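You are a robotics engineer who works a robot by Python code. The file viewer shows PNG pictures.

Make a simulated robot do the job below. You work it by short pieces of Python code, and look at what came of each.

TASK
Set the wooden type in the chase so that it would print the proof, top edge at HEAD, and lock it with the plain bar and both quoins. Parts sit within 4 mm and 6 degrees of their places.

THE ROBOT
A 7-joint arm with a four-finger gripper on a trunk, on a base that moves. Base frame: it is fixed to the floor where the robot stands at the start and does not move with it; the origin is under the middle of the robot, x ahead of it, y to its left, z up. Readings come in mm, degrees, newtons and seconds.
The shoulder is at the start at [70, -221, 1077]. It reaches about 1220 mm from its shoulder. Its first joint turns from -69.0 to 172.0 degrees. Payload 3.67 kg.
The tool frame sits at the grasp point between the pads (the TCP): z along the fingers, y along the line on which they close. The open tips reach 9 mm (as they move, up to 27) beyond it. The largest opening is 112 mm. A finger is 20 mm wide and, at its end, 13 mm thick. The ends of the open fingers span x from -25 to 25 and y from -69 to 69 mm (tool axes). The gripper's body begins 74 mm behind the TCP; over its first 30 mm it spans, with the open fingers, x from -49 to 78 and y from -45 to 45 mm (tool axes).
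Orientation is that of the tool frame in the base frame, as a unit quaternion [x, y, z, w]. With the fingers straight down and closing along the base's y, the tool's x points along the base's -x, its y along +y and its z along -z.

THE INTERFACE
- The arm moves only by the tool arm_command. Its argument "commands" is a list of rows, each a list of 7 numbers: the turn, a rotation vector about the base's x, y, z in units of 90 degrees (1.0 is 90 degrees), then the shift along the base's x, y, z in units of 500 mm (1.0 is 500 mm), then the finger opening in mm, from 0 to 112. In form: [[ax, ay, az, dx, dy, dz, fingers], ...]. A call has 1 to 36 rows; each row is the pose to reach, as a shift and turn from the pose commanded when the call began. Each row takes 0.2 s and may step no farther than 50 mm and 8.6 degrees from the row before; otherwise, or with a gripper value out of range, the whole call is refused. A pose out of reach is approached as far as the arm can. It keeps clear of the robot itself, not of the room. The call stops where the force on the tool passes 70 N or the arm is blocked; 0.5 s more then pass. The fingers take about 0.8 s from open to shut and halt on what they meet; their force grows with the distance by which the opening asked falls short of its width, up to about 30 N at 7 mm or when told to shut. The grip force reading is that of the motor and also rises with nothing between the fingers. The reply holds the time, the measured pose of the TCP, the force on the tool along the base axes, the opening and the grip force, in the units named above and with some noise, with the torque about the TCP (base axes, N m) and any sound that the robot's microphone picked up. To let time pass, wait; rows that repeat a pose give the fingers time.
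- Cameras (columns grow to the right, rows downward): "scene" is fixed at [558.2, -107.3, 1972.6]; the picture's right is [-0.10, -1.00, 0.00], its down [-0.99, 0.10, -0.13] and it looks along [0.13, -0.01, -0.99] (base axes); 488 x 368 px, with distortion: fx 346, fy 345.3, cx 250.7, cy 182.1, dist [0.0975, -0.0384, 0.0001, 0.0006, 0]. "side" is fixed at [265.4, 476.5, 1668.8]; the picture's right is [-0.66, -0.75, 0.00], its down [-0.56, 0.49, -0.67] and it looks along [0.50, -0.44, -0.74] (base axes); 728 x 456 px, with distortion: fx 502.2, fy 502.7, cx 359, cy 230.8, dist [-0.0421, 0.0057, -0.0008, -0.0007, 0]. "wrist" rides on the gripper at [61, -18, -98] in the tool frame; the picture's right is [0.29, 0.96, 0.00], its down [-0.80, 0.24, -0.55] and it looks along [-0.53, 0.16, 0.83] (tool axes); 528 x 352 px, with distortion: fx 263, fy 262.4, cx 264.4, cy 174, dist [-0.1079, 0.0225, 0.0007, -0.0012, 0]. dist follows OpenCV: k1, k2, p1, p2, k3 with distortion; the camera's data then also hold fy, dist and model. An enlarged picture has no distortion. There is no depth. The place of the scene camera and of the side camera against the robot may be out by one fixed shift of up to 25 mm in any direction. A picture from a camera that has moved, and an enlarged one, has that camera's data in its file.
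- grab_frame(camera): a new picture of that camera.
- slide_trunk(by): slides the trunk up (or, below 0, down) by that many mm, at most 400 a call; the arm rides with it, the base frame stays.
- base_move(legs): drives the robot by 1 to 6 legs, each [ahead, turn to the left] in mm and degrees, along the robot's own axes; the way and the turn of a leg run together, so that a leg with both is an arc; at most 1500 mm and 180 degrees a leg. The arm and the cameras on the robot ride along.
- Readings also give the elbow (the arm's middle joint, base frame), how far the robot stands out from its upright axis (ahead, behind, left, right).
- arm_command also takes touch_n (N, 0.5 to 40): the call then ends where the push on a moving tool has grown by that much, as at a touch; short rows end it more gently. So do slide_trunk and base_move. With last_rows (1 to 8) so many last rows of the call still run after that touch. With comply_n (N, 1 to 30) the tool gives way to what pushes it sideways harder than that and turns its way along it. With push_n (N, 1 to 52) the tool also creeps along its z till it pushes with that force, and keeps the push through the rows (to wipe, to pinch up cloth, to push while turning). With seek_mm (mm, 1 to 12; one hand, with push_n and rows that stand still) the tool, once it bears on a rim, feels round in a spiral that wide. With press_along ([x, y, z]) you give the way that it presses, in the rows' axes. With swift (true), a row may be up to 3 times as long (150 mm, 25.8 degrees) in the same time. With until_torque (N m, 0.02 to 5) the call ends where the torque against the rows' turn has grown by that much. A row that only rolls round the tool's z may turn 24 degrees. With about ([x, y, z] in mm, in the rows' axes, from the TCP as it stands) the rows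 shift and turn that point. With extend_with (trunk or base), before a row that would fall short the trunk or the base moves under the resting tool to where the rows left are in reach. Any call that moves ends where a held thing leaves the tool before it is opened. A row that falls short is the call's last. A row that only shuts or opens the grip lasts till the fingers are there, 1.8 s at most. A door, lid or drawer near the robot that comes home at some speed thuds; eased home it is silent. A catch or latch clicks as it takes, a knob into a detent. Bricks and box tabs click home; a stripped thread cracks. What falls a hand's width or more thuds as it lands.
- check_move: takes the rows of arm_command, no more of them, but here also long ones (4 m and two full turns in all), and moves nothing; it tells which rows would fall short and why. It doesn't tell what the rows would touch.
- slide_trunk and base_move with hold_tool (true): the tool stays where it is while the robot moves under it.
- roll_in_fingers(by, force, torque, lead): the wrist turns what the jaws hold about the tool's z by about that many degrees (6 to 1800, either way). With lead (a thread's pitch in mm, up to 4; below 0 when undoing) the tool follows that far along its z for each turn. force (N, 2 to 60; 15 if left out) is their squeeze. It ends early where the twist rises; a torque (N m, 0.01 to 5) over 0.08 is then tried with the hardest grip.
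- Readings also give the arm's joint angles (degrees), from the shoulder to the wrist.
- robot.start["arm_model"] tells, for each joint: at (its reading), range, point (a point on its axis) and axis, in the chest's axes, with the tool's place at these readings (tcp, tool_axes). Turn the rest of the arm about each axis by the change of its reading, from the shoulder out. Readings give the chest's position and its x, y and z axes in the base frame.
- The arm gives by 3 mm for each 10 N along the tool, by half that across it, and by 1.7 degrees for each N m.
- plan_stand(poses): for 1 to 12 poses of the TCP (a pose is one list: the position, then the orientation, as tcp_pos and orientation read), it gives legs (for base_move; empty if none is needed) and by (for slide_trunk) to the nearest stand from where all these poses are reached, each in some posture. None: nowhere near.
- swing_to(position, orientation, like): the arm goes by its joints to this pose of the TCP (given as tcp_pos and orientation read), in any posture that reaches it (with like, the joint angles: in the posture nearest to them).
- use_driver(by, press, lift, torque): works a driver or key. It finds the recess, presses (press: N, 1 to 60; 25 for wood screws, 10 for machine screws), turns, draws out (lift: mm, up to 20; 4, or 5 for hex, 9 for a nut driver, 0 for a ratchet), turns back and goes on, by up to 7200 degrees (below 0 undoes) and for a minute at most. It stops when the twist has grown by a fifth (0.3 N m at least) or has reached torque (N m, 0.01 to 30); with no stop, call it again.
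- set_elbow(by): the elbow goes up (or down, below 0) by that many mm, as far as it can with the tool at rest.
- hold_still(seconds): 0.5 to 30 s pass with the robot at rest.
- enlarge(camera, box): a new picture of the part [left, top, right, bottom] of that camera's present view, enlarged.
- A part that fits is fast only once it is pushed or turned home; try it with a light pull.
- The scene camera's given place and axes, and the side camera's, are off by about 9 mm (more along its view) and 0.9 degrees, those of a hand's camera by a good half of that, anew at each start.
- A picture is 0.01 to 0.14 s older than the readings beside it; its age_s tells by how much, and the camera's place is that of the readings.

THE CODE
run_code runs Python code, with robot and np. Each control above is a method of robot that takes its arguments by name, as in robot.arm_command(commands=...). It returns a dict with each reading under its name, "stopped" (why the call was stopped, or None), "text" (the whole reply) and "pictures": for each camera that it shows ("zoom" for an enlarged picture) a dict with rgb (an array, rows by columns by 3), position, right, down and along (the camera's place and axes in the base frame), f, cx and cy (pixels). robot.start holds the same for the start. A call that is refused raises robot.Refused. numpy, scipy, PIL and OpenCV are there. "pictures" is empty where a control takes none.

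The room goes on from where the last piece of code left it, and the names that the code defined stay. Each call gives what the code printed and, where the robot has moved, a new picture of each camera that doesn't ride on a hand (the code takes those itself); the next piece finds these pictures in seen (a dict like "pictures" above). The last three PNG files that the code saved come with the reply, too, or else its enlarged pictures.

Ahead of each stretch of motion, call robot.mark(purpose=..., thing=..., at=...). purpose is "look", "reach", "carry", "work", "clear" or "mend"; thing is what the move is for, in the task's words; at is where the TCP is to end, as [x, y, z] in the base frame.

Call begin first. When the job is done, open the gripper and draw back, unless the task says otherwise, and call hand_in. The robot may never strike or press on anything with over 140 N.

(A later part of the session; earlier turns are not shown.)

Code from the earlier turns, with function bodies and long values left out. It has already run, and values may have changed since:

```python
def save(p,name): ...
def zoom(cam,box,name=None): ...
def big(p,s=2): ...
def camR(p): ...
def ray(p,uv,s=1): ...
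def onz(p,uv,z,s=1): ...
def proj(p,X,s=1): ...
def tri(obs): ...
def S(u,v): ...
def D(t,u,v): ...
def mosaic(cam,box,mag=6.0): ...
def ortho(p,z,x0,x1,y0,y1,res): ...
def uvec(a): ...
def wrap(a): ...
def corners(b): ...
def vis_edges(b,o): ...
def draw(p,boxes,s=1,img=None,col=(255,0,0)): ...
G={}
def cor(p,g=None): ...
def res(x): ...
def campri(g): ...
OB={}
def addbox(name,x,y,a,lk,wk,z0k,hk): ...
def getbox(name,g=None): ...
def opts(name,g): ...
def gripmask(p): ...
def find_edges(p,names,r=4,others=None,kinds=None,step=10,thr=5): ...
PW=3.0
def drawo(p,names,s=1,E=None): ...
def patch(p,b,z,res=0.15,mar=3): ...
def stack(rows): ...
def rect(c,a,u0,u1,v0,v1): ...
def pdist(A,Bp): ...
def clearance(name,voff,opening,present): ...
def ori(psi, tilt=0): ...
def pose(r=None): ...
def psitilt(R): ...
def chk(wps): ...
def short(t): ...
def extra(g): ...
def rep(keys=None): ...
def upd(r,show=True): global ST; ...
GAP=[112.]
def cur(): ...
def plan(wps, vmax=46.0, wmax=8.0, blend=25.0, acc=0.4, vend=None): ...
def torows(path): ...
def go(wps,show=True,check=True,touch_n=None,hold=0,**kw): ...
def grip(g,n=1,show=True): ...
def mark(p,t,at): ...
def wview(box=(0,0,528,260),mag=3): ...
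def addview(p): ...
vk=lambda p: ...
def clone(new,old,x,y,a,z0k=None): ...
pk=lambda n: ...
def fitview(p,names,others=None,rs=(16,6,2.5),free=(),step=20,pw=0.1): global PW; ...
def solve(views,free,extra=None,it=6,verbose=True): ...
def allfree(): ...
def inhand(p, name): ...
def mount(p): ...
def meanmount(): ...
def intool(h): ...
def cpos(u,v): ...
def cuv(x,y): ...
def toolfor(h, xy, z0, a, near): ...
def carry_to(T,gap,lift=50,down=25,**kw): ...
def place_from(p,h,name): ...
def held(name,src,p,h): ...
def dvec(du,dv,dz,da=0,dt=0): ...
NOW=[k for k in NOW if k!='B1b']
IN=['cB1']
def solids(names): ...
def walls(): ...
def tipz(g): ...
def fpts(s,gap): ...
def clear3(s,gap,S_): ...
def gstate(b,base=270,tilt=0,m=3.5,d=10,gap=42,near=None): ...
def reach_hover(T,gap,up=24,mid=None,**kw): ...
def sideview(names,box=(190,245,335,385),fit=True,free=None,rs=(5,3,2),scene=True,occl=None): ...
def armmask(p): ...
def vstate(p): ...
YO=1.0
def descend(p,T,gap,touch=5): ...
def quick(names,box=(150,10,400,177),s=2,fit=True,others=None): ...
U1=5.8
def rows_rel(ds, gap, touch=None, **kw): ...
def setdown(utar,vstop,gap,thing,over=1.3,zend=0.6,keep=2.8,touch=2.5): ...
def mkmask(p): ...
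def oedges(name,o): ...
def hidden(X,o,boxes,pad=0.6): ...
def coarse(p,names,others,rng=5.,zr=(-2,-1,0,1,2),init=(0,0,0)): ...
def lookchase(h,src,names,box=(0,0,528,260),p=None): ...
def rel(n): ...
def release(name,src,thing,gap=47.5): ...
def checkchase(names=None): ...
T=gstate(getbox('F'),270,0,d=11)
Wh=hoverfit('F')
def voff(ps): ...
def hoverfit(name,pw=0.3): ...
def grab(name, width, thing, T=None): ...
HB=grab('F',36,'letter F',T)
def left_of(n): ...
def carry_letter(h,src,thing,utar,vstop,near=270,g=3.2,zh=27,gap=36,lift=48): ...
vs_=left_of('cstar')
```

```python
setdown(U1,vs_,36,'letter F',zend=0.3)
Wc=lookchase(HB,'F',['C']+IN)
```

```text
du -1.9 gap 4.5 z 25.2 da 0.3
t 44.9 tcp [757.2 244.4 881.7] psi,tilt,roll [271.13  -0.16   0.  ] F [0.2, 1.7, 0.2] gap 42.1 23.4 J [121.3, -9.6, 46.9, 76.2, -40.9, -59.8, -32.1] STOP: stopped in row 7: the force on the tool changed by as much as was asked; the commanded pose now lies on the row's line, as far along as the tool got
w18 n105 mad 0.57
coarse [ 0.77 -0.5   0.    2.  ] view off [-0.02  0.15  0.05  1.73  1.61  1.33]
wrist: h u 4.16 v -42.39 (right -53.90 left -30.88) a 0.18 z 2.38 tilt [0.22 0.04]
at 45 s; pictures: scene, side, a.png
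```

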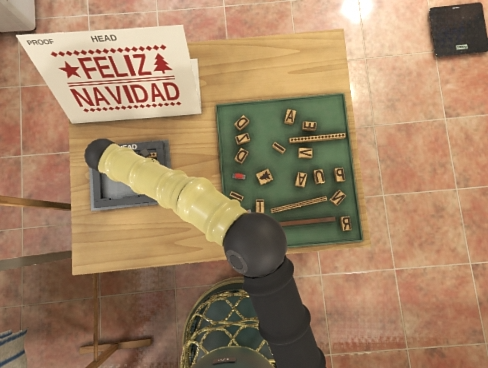

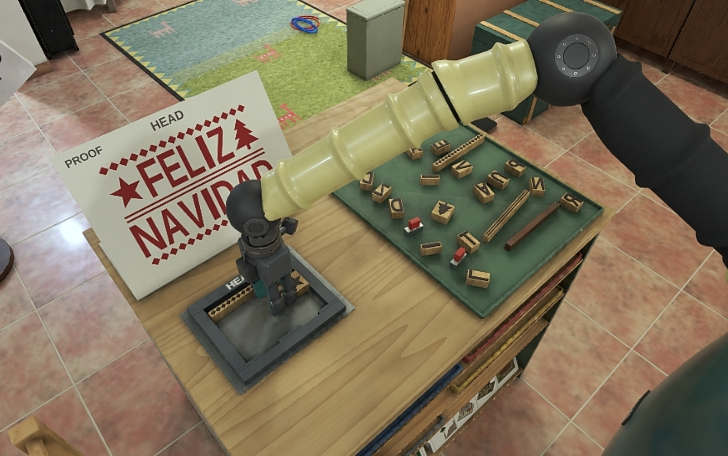

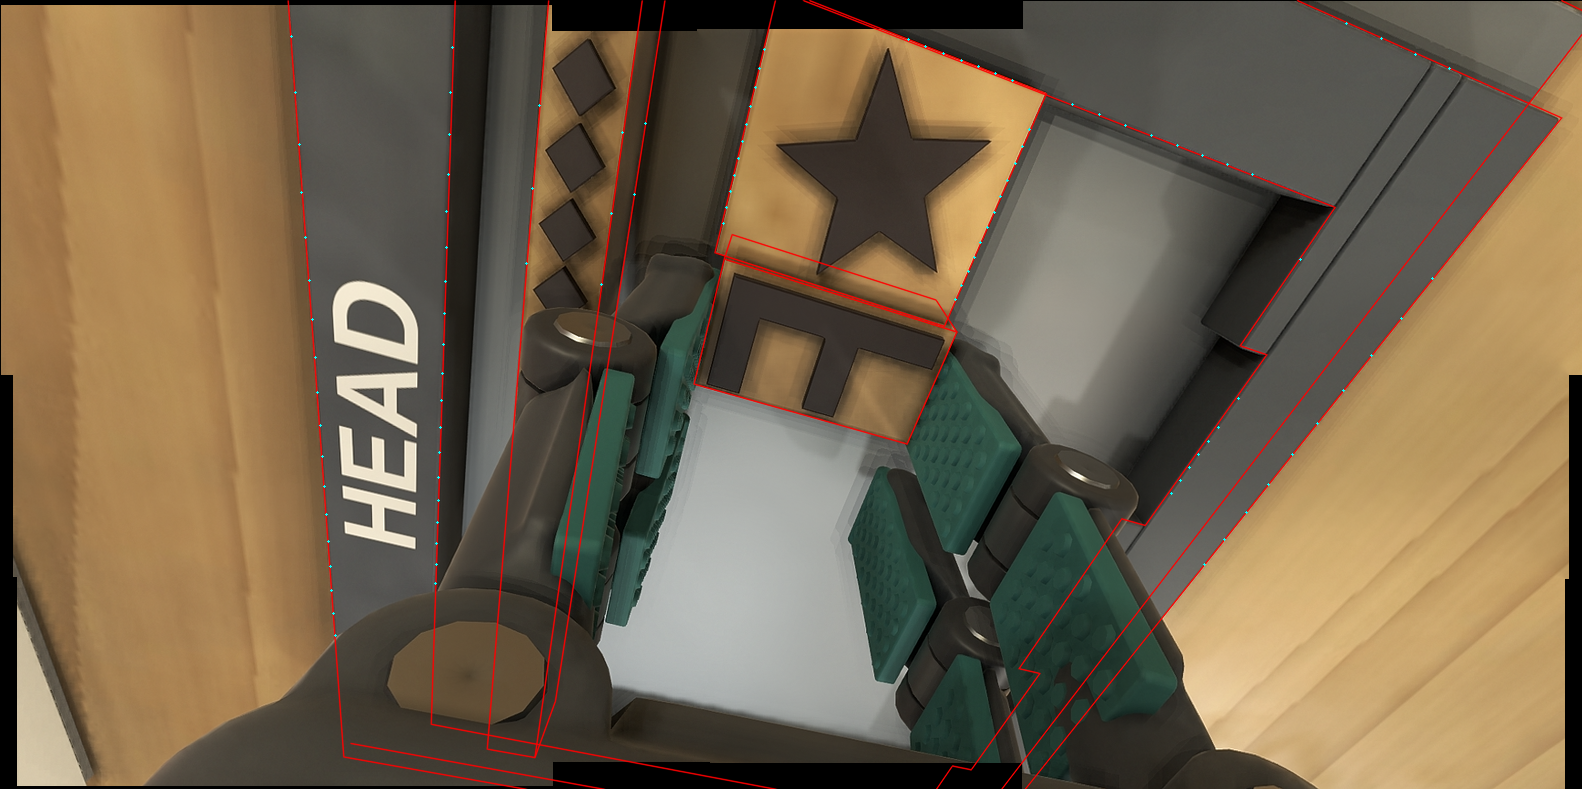

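```python
def release(name,src,thing,gap=47.5,dv=0.):
    b=getbox('h'); clone(name,src,b['x'],b['y'],b['a'],'zin'); IN.append(name); z=b['z0']-G['zin']; mark('clear',thing,cur()-[0,0,max(z,0),0,0])
    if z>0.8:
        v=dvec(0,dv,-z)[:3]/500; g0=GAP[0]; GAP[0]=gap
        upd(robot.arm_command(commands=[[0,0,0,*map(float,v),float(g0)],[0,0,0,*map(float,v),float(gap)]]))
    else: grip(gap)
def next_hover(name,thing,base=270,tilt=0,d=11,m=3.5,near=None,flip=False,gap=52,**kw):
    b=getbox(name)
    if flip: b['a']+=180
    T=gstate(b,base,tilt,m=m,d=d,near=near); print('grasp',T,clear3(T,gap,solids([k for k in NOW if k!=name])))
    mark('reach',thing,T); reach_hover(T-voff(T[3]),gap,**kw); return T,hoverfit(name)
release('cF','F','letter F')
T,Wh=next_hover('E','letter E'); vs=checkchase()
```

```text
t 45.5 tcp [758.6 244.1 878.9] psi,tilt,roll [271.13  -0.16   0.  ] F [-0.1, 0.7, -0.6] gap 47.2 0.1 J [121.2, -9.7, 46.8, 76.2, -41.0, -59.6, -32.1] 
grasp [ 874.97 -326.67  880.15  169.49    0.  ] [('A1', 9.3), ('B2', 20.9)]
t 50.1 tcp [ 874.6 -324.7  903.3] psi,tilt,roll [169.67   0.02  -0.23] F [-0.3, 0.1, 0.6] gap 50.3 0.1 J [131.1, 18.0, 11.3, 80.4, -25.7, -54.1, 19.9] 
w19 n108 mad 0.26
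coarse [ 0.9  0.5 -1.5 -1. ] view off [-0.09 -0.06 -0.08  0.54 -1.94 -0.46] points on E 36
si20 n125 mad 0.16; sc21 n80 mad 0.30
cB1 u 50.51 v -0.85 (right -90.73 left 89.03) a 0.71 z 0.00
cstar u 5.86 v -72.18 (right -90.72 left -53.65) a 0.20 z 0.00
cF u 3.26 v -42.29 (right -53.80 left -30.78) a 0.38 z 0.00
at 50 s; pictures: scene, side, a.png, b.png
```

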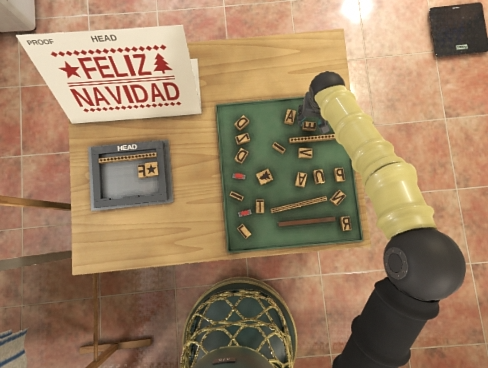

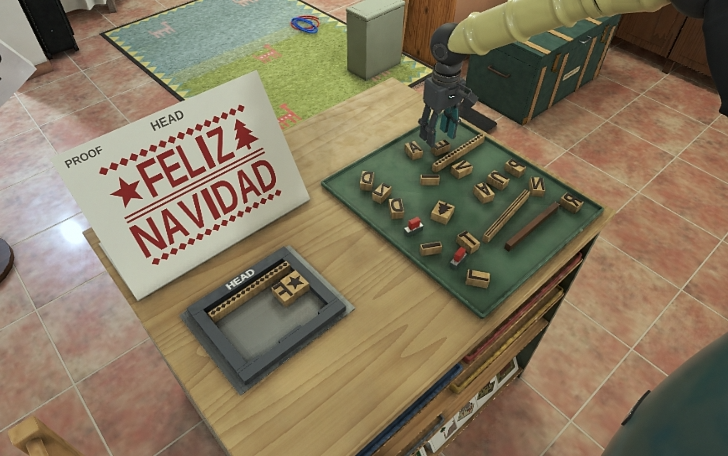

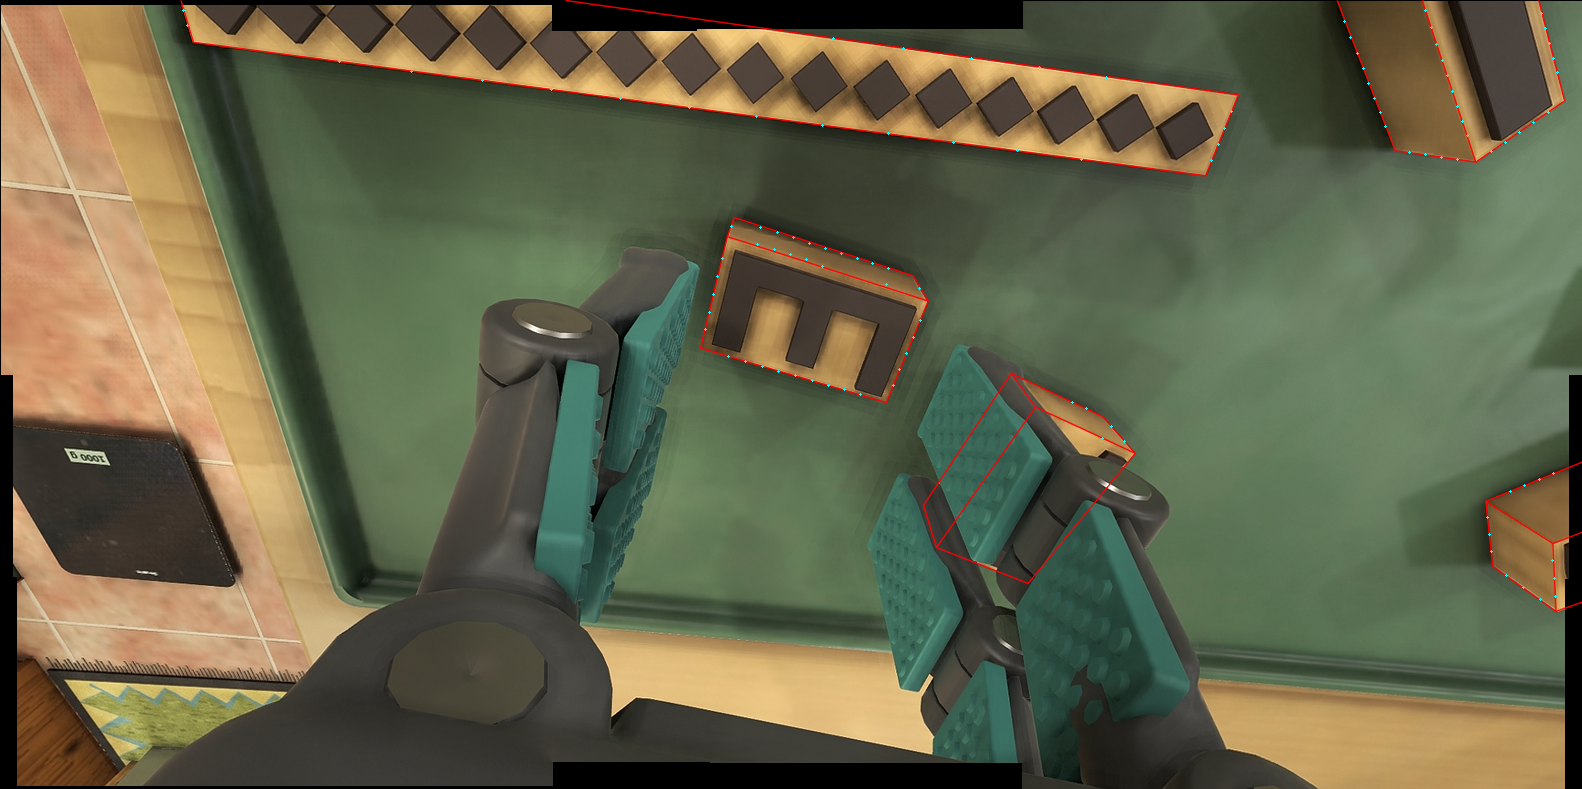

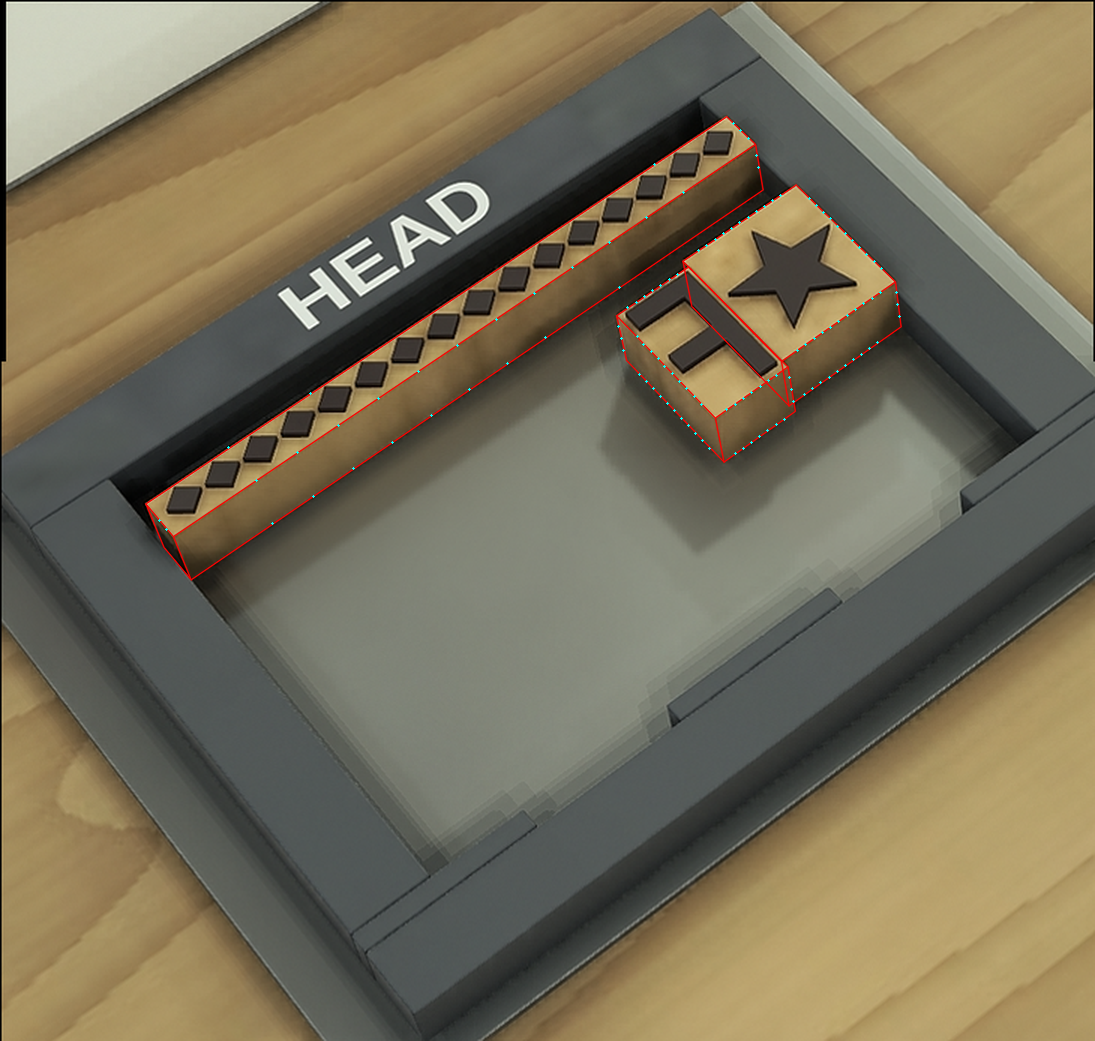

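```python
U1=7.6
mark('reach','letter E',T); descend(Wh,T,52); HB=grab('E',36,'letter E',T)
vs_=left_of('cF'); Wc=carry_letter(HB,'E','letter E',U1,vs_)
```

```text
delta [  0.41  -1.22 -22.18  -0.2   -0.04]
t 51.7 tcp [ 875.8 -327.3  880.4] psi,tilt,roll [169.1    0.08   0.35] F [0.8, 0.2, 0.0] gap 50.3 0.0 J [129.5, 18.2, 11.2, 80.2, -25.4, -52.6, 19.9] 
w22 n66 mad 0.34
before closing: points 38 off [ 0.86 -0.68  0.48 -0.29 -0.14]
t 52.8 tcp [ 875.3 -327.   880.9] psi,tilt,roll [169.1   -0.03   0.34] F [-0.5, -0.1, 1.2] gap 42.3 23.5 J [129.6, 18.2, 11.2, 80.2, -25.4, -52.7, 19.9]  ('mean force', [-0.3, -0.11, 0.6])
w23 n31 mad 0.19
w23 n63 mad 0.34
moved [ 0.35 -0.38  0.18] in tool [16.76  0.91 37.15]
target [760.8  269.41 907.52 270.27  -0.09] roll 0.21
t 56.6 tcp [759.8 270.4 906.4] psi,tilt,roll [270.32   0.32  -0.16] F [0.8, -0.6, -0.2] gap 42.3 23.5 J [122.2, -11.5, 47.8, 73.0, -38.7, -62.0, -32.1] 
w24 n114 mad 0.50
coarse [ 0.79  0.5  -1.    1.  ] view off [0.15 0.22 0.13 2.44 0.87 0.24]
wrist: h u 5.85 v -16.14 (right -27.80 left -4.48) a -0.06 z 25.77 tilt [0.46 0.26]
at 57 s; pictures: scene, side, c.png, a.png
```

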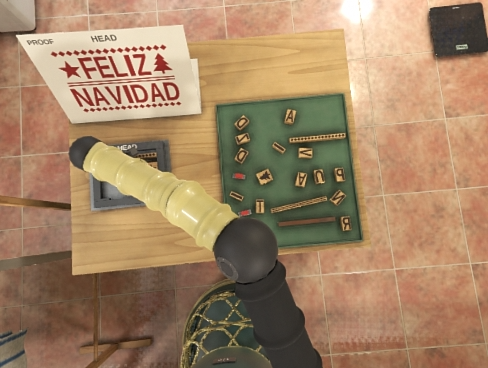

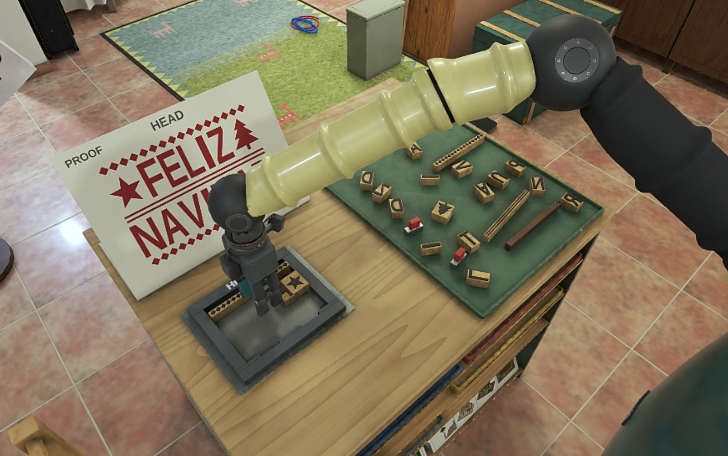

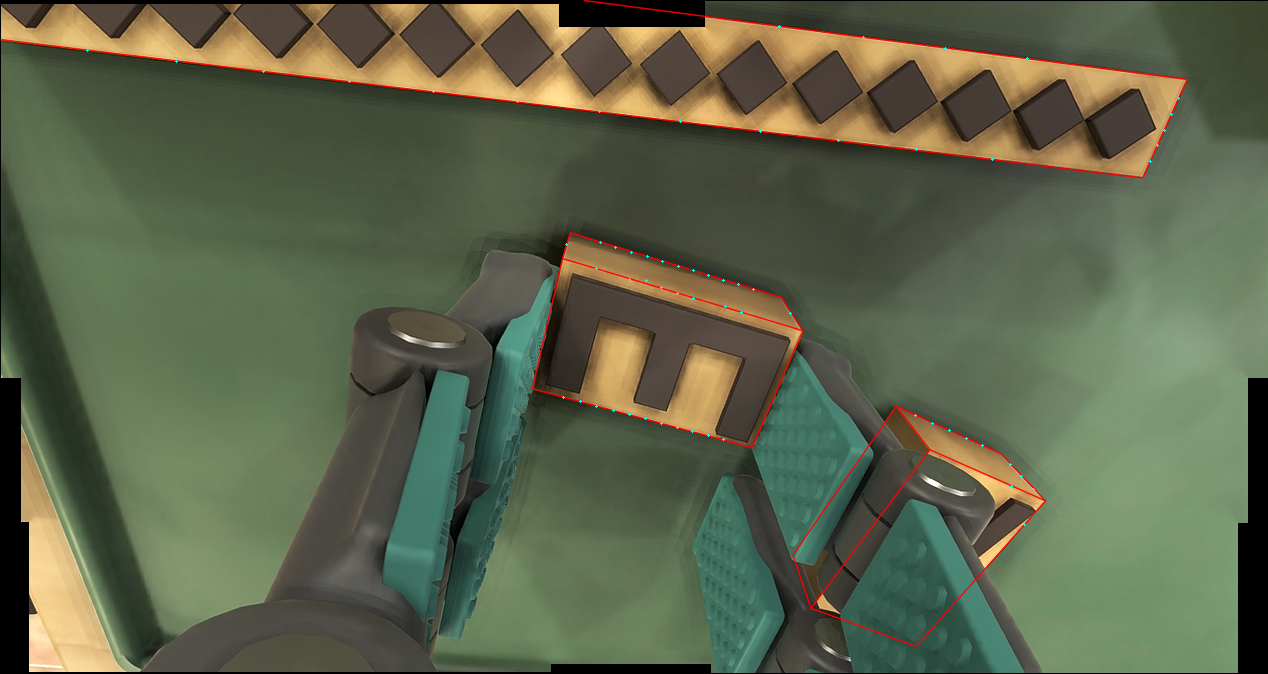

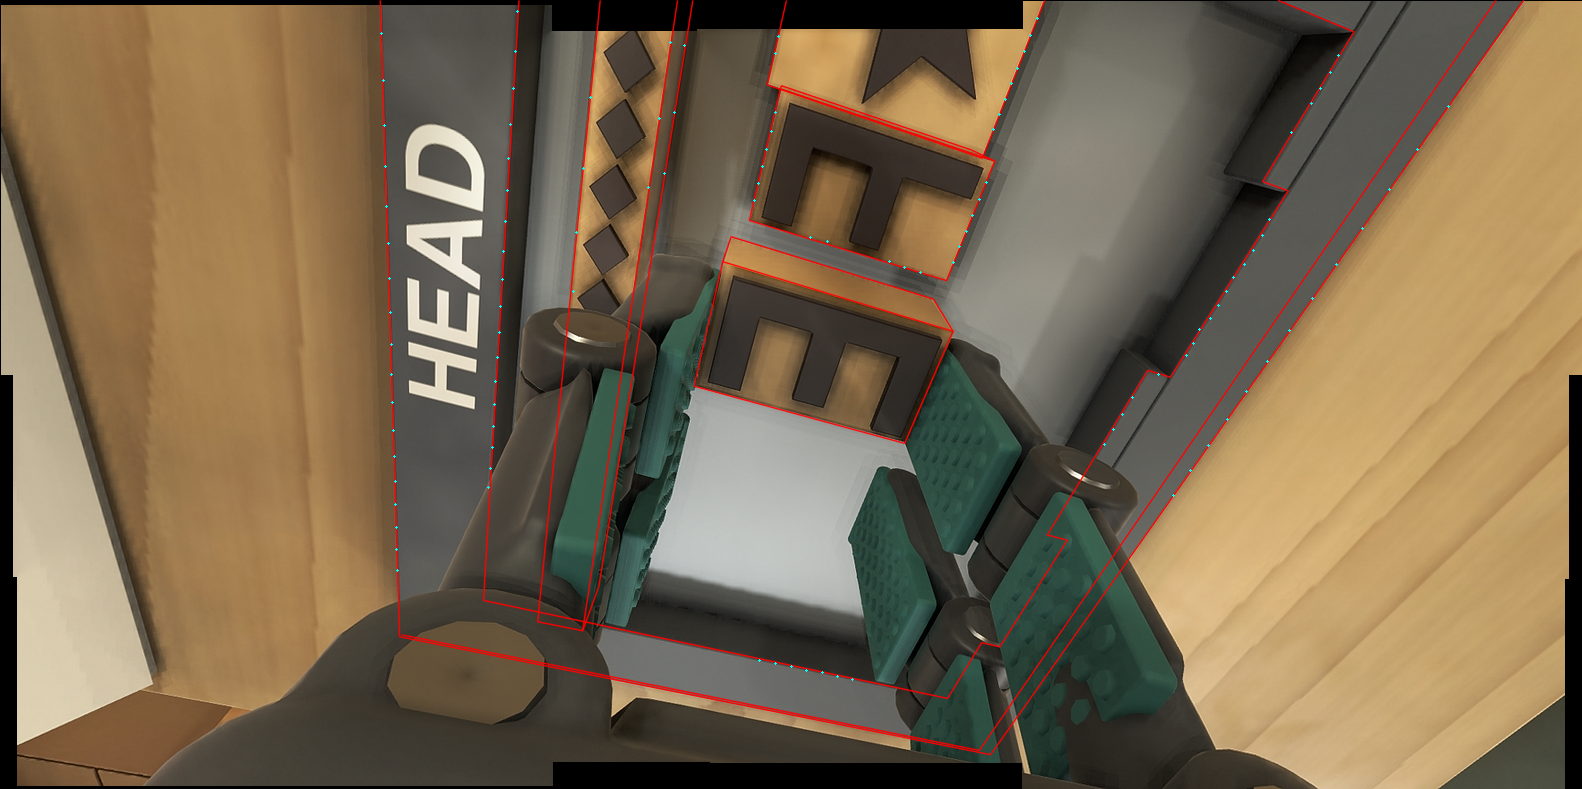

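```python
setdown(U1,vs_,36,'letter E',zend=-0.8,touch=4,over=1.0)
Wc=lookchase(HB,'E',['C']+IN)
```

```text
du 1.7 gap 3.0 z 25.8 da 0.1
t 58.9 tcp [760.8 268.2 881.6] psi,tilt,roll [270.32   0.4   -0.08] F [0.6, 3.2, 1.4] gap 42.3 23.4 J [120.6, -11.5, 47.1, 73.4, -40.0, -60.3, -31.6] 
w25 n101 mad 0.54
coarse [0.84 0.   0.5  0.  ] view off [ 0.05  0.14  0.11  2.08  2.33 -0.57]
wrist: h u 7.56 v -19.39 (right -31.06 left -7.73) a -0.10 z -0.16 tilt [0.37 0.47]
at 59 s; pictures: scene, side, a.png
```

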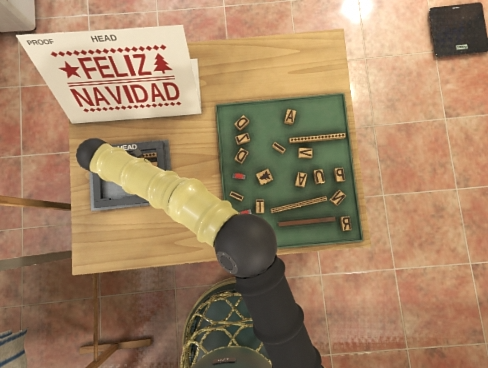

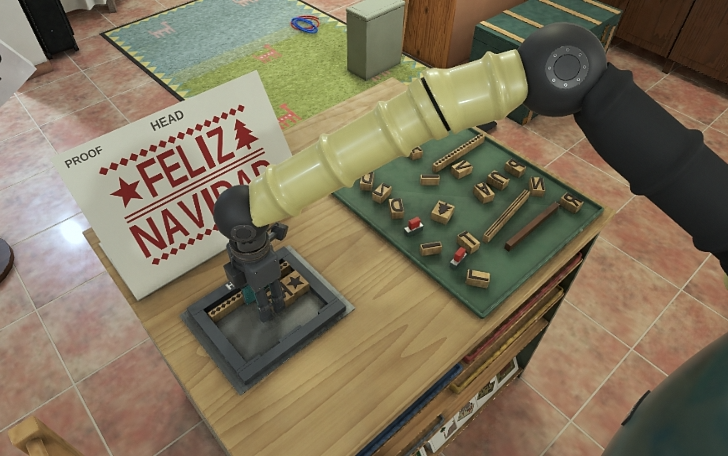

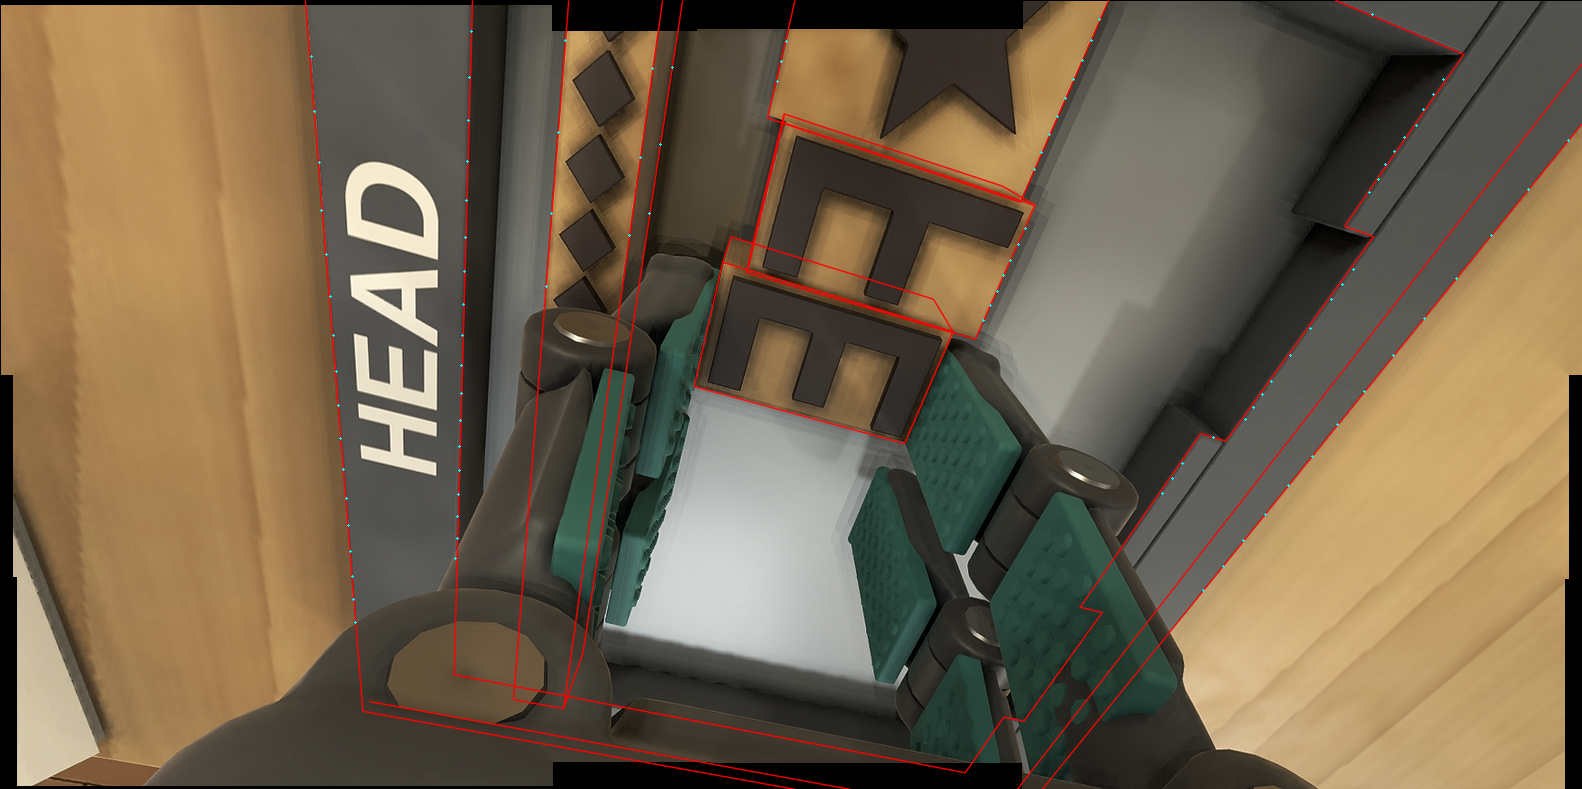

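```python
def gstate_rev(b,tilt=28,c=0.5,d=9.5,gap=42,near=None):
    ps=270+b['a']; ps=ps%360 if near is None else near+wrap(ps-near)
    k=np.r_[np.array([b['x'],b['y']])+uvec(b['a']+90)*(b['w']/2-c),b['z1']-d]
    return np.r_[k-ori(ps,-tilt).apply([-25,YO,tipz(gap)]),ps,-tilt]
T=gstate_rev(getbox('L')); print(T,clear3(T,52,solids([k for k in NOW if k!='L'])))
release('cE','E','letter E')
mark('reach','letter L',T); reach_hover(T-voff(T[3]),52); Wh=hoverfit('L'); vs=checkchase()
```

```text
[536.62 -81.39 890.29 125.59 -28.  ] [('Q2tab', 3.6), ('Q2', 7.5)]
t 59.5 tcp [761.5 264.7 880.4] psi,tilt,roll [270.16  -0.     0.  ] F [0.1, -0.3, 0.2] gap 47.2 0.1 J [120.6, -11.7, 47.0, 73.3, -40.0, -60.6, -31.6]  ('mean force', [-0.3, 1.78, 0.24])
t 64.5 tcp [539.  -83.2 912.8] psi,tilt,roll [125.97 -27.79  -0.01] F [0.2, 0.2, -0.2] gap 51.7 0.0 J [148.9, 12.7, 15.5, 124.3, 9.2, -41.0, 55.7] 
w26 n32 mad 0.31
coarse [ 0.87  0.   -2.    0.  ] view off [ 0.02 -0.09  0.02 -0.81 -0.61  0.06] points on L 21
si27 n141 mad 0.19; sc28 n85 mad 0.27
cB1 u 52.45 v -0.88 (right -90.76 left 89.01) a 0.13 z 0.00
cstar u 5.78 v -72.27 (right -90.81 left -53.73) a -0.05 z 0.00
cF u 3.06 v -42.31 (right -53.81 left -30.80) a -0.03 z 0.00
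cE u 7.32 v -19.46 (right -31.13 left -7.80) a 0.02 z 0.00
at 65 s; pictures: scene, side, a.png, b.png
```

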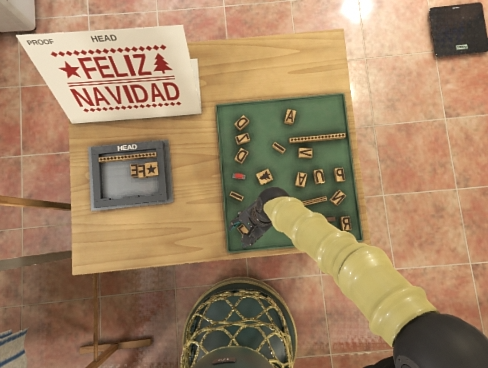

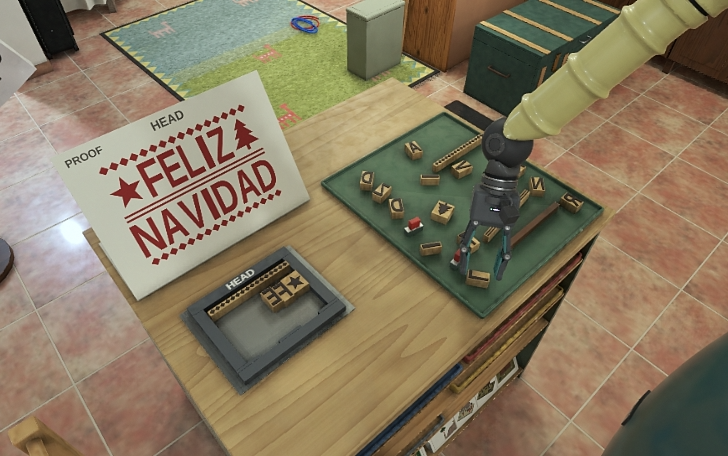

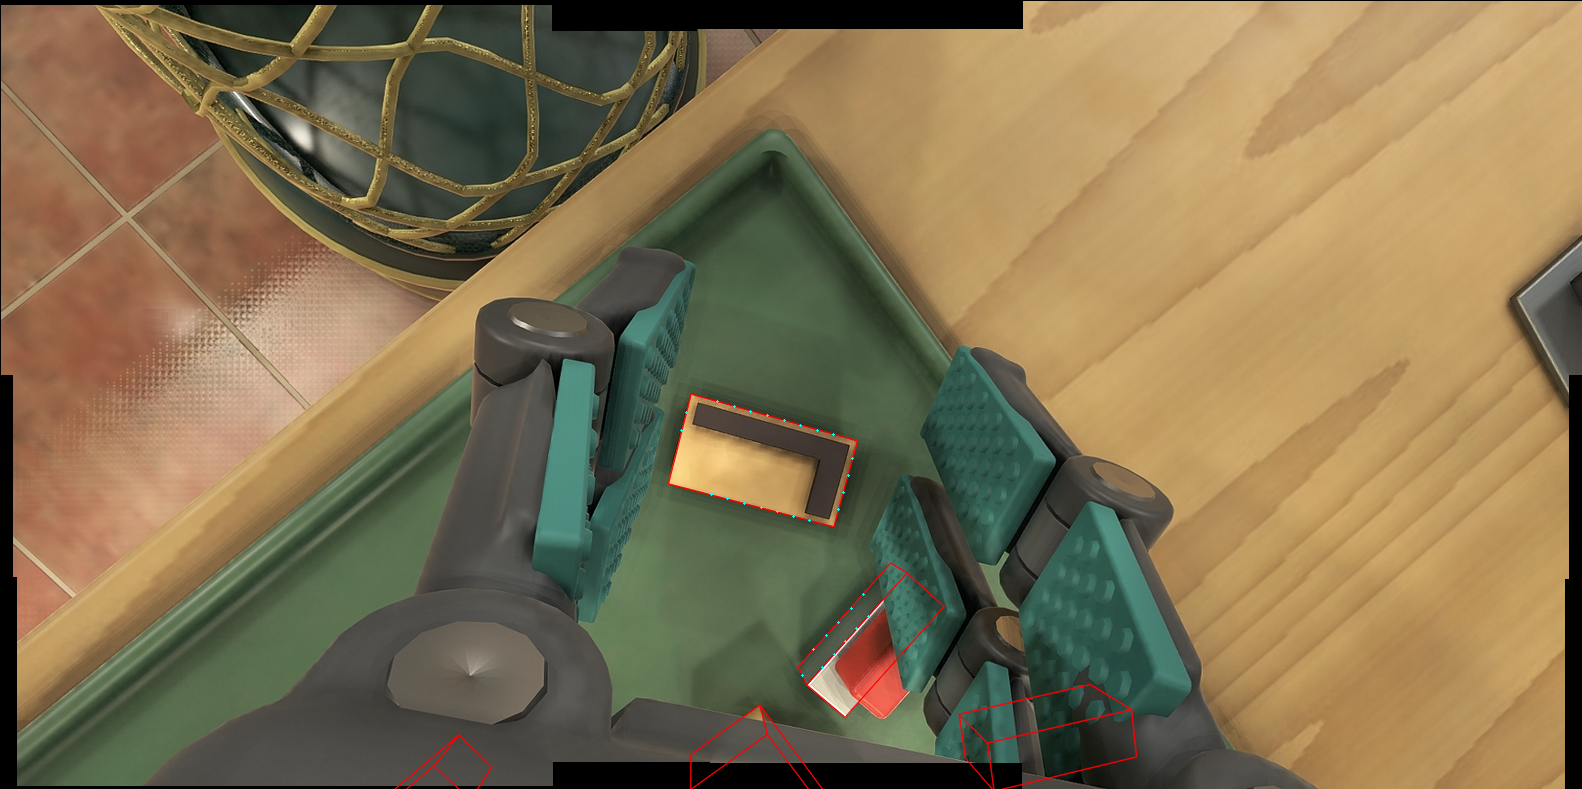

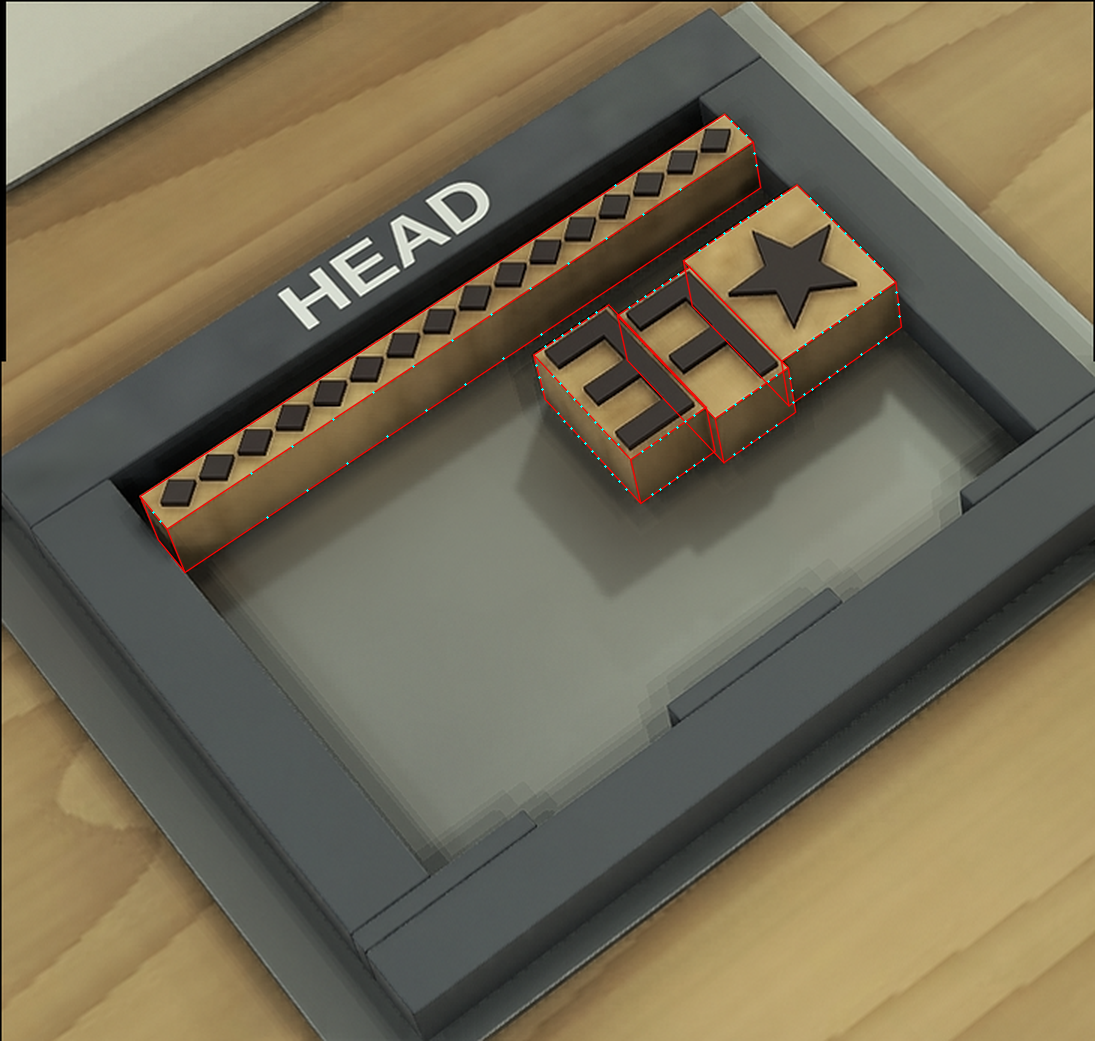

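```python
mark('reach','letter L',T); descend(Wh,T,52); HB=grab('L',36,'letter L',T)
```

```text
delta [ -1.41   0.12 -23.6   -0.23  -0.07]
t 66.2 tcp [536.7 -80.8 891.5] psi,tilt,roll [126.04 -27.85  -0.14] F [-0.1, -0.9, -1.1] gap 51.7 0.1 J [146.6, 12.5, 15.4, 124.5, 9.1, -38.6, 54.8] 
w29 n28 mad 0.35
before closing: points 27 off [0.39 0.59 1.23 0.39 0.17]
t 67.0 tcp [537.  -81.1 891.5] psi,tilt,roll [125.41 -27.78  -0.13] F [-1.6, 1.6, 0.5] gap 42.3 23.7 J [146.6, 12.6, 15.3, 124.6, 9.3, -38.5, 55.0]  ('mean force', [0.06, 0.23, 0.59])
Traceback (most recent call last):
  File "code53", line 2, in <module>
    mark('reach','letter L',T); descend(Wh,T,52); HB=grab('L',36,'letter L',T)
                                                     ~~~~^^^^^^^^^^^^^^^^^^^^^
  File "code46", line 17, in grab
    fitview(p,oth,oth+[g],rs=(6,3),pw=0.3); off=fitview(p,oth+[g],rs=(14,6,2.5),free=pk(g),pw=0.3)
    ~~~~~~~^^^^^^^^^^^^^^^^^^^^^^^^^^^^^^^
  File "code29", line 7, in fitview
    p['E']=find_edges(p,names,r_,others=others,step=step); solve([p],vk(p)+list(free),it=3,verbose=(r_==rs[-1]))
                                                           ~~~~~^^^^^^^^^^^^^^^^^^^^^^^^^^^^^^^^^^^^^^^^^^^^^^^^
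  File "code30", line 16, in solve
    base={k:opts(k,G) for k in names}; P0_=np.vstack([base[k] for k in names]); Q=[cor(d[0]) for d in D_]; R0_=[one(d,P0_,q) for d,q in zip(D_,Q)]
                                           ~~~~~~~~~^^^^^^^^^^^^^^^^^^^^^^^^^^
ValueError: need at least one array to concatenate
at 67 s; pictures: scene, side, 496_zoom.png, 497_zoom.png, 498_zoom.png
```

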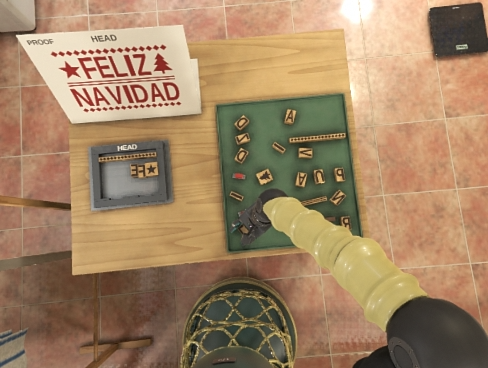

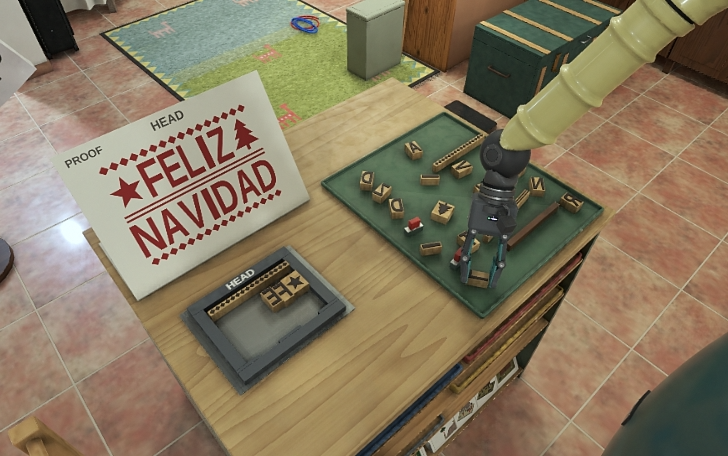

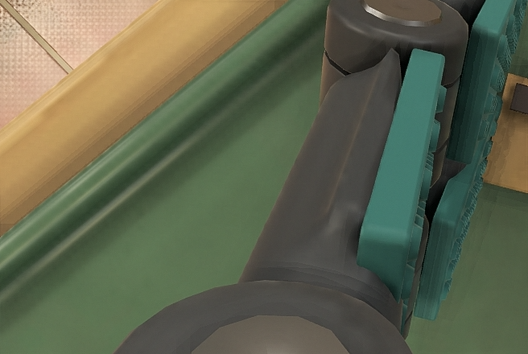

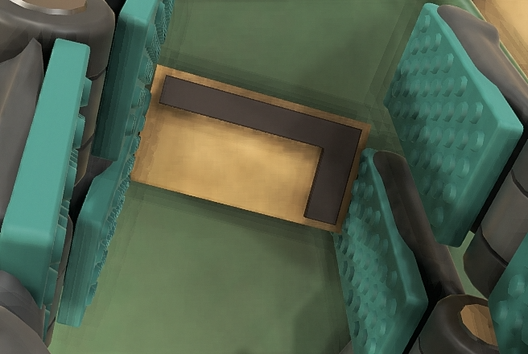

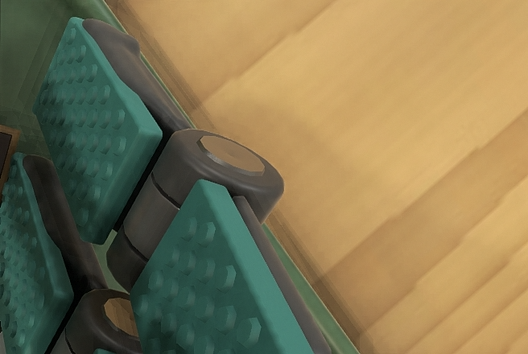

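```python
def fitview(p,names,others=None,rs=(16,6,2.5),free=(),step=20,pw=0.1):
    global PW
    PW0=PW; PW=pw
    try:
        for r_ in rs:
            p['E']=find_edges(p,names,r_,others=others,step=step)
            if len(p['E'])>=4: solve([p],vk(p)+list(free),it=3,verbose=(r_==rs[-1]))
    finally: PW=PW0
    return np.array([G[k] for k in vk(p)])
p=wview(); addview(p); b=getbox('L'); clone('Lg','L',b['x'],b['y'],b['a'])
coarse(p,['Lg','Q2'],['Lg','Q2'],rng=3,init=voff(125)[:3]); print(fitview(p,['Lg','Q2'],rs=(6,4,2.5),free=pk('Lg'),pw=0.5,step=12))
HB=inhand(p,'Lg'); print(intool(HB)[0]); save(drawo(p,['Lg','Q2'],E=p['E']),'c.png'); NOW.remove('L')
vs_=left_of('cE'); Wc=carry_letter(HB,'L','letter L',U1,vs_)
```

```text
w31 n27 mad 0.19
[ 0.   -0.05  0.01 -1.3  -0.19  0.64]
[-21.12   0.52  42.34]
target [760.18 276.17 917.69 270.9  -27.89] roll -0.11
t 71.9 tcp [759.6 278.4 915.1] psi,tilt,roll [271.23 -28.23   0.2 ] F [0.0, 0.3, 0.4] gap 42.3 23.2 J [114.5, -21.5, 52.0, 56.4, -55.6, -94.0, -28.7] 
w32 n137 mad 0.36
coarse [ 0.81  1.   -2.    0.  ] view off [ 0.17  0.1  -0.13  2.85  0.72 -0.33]
wrist: h u 5.47 v 6.93 (right -4.20 left 18.07) a 0.23 z 24.91 tilt [-0.27 -0.5 ]
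at 72 s; pictures: scene, side, c.png, a.png
```

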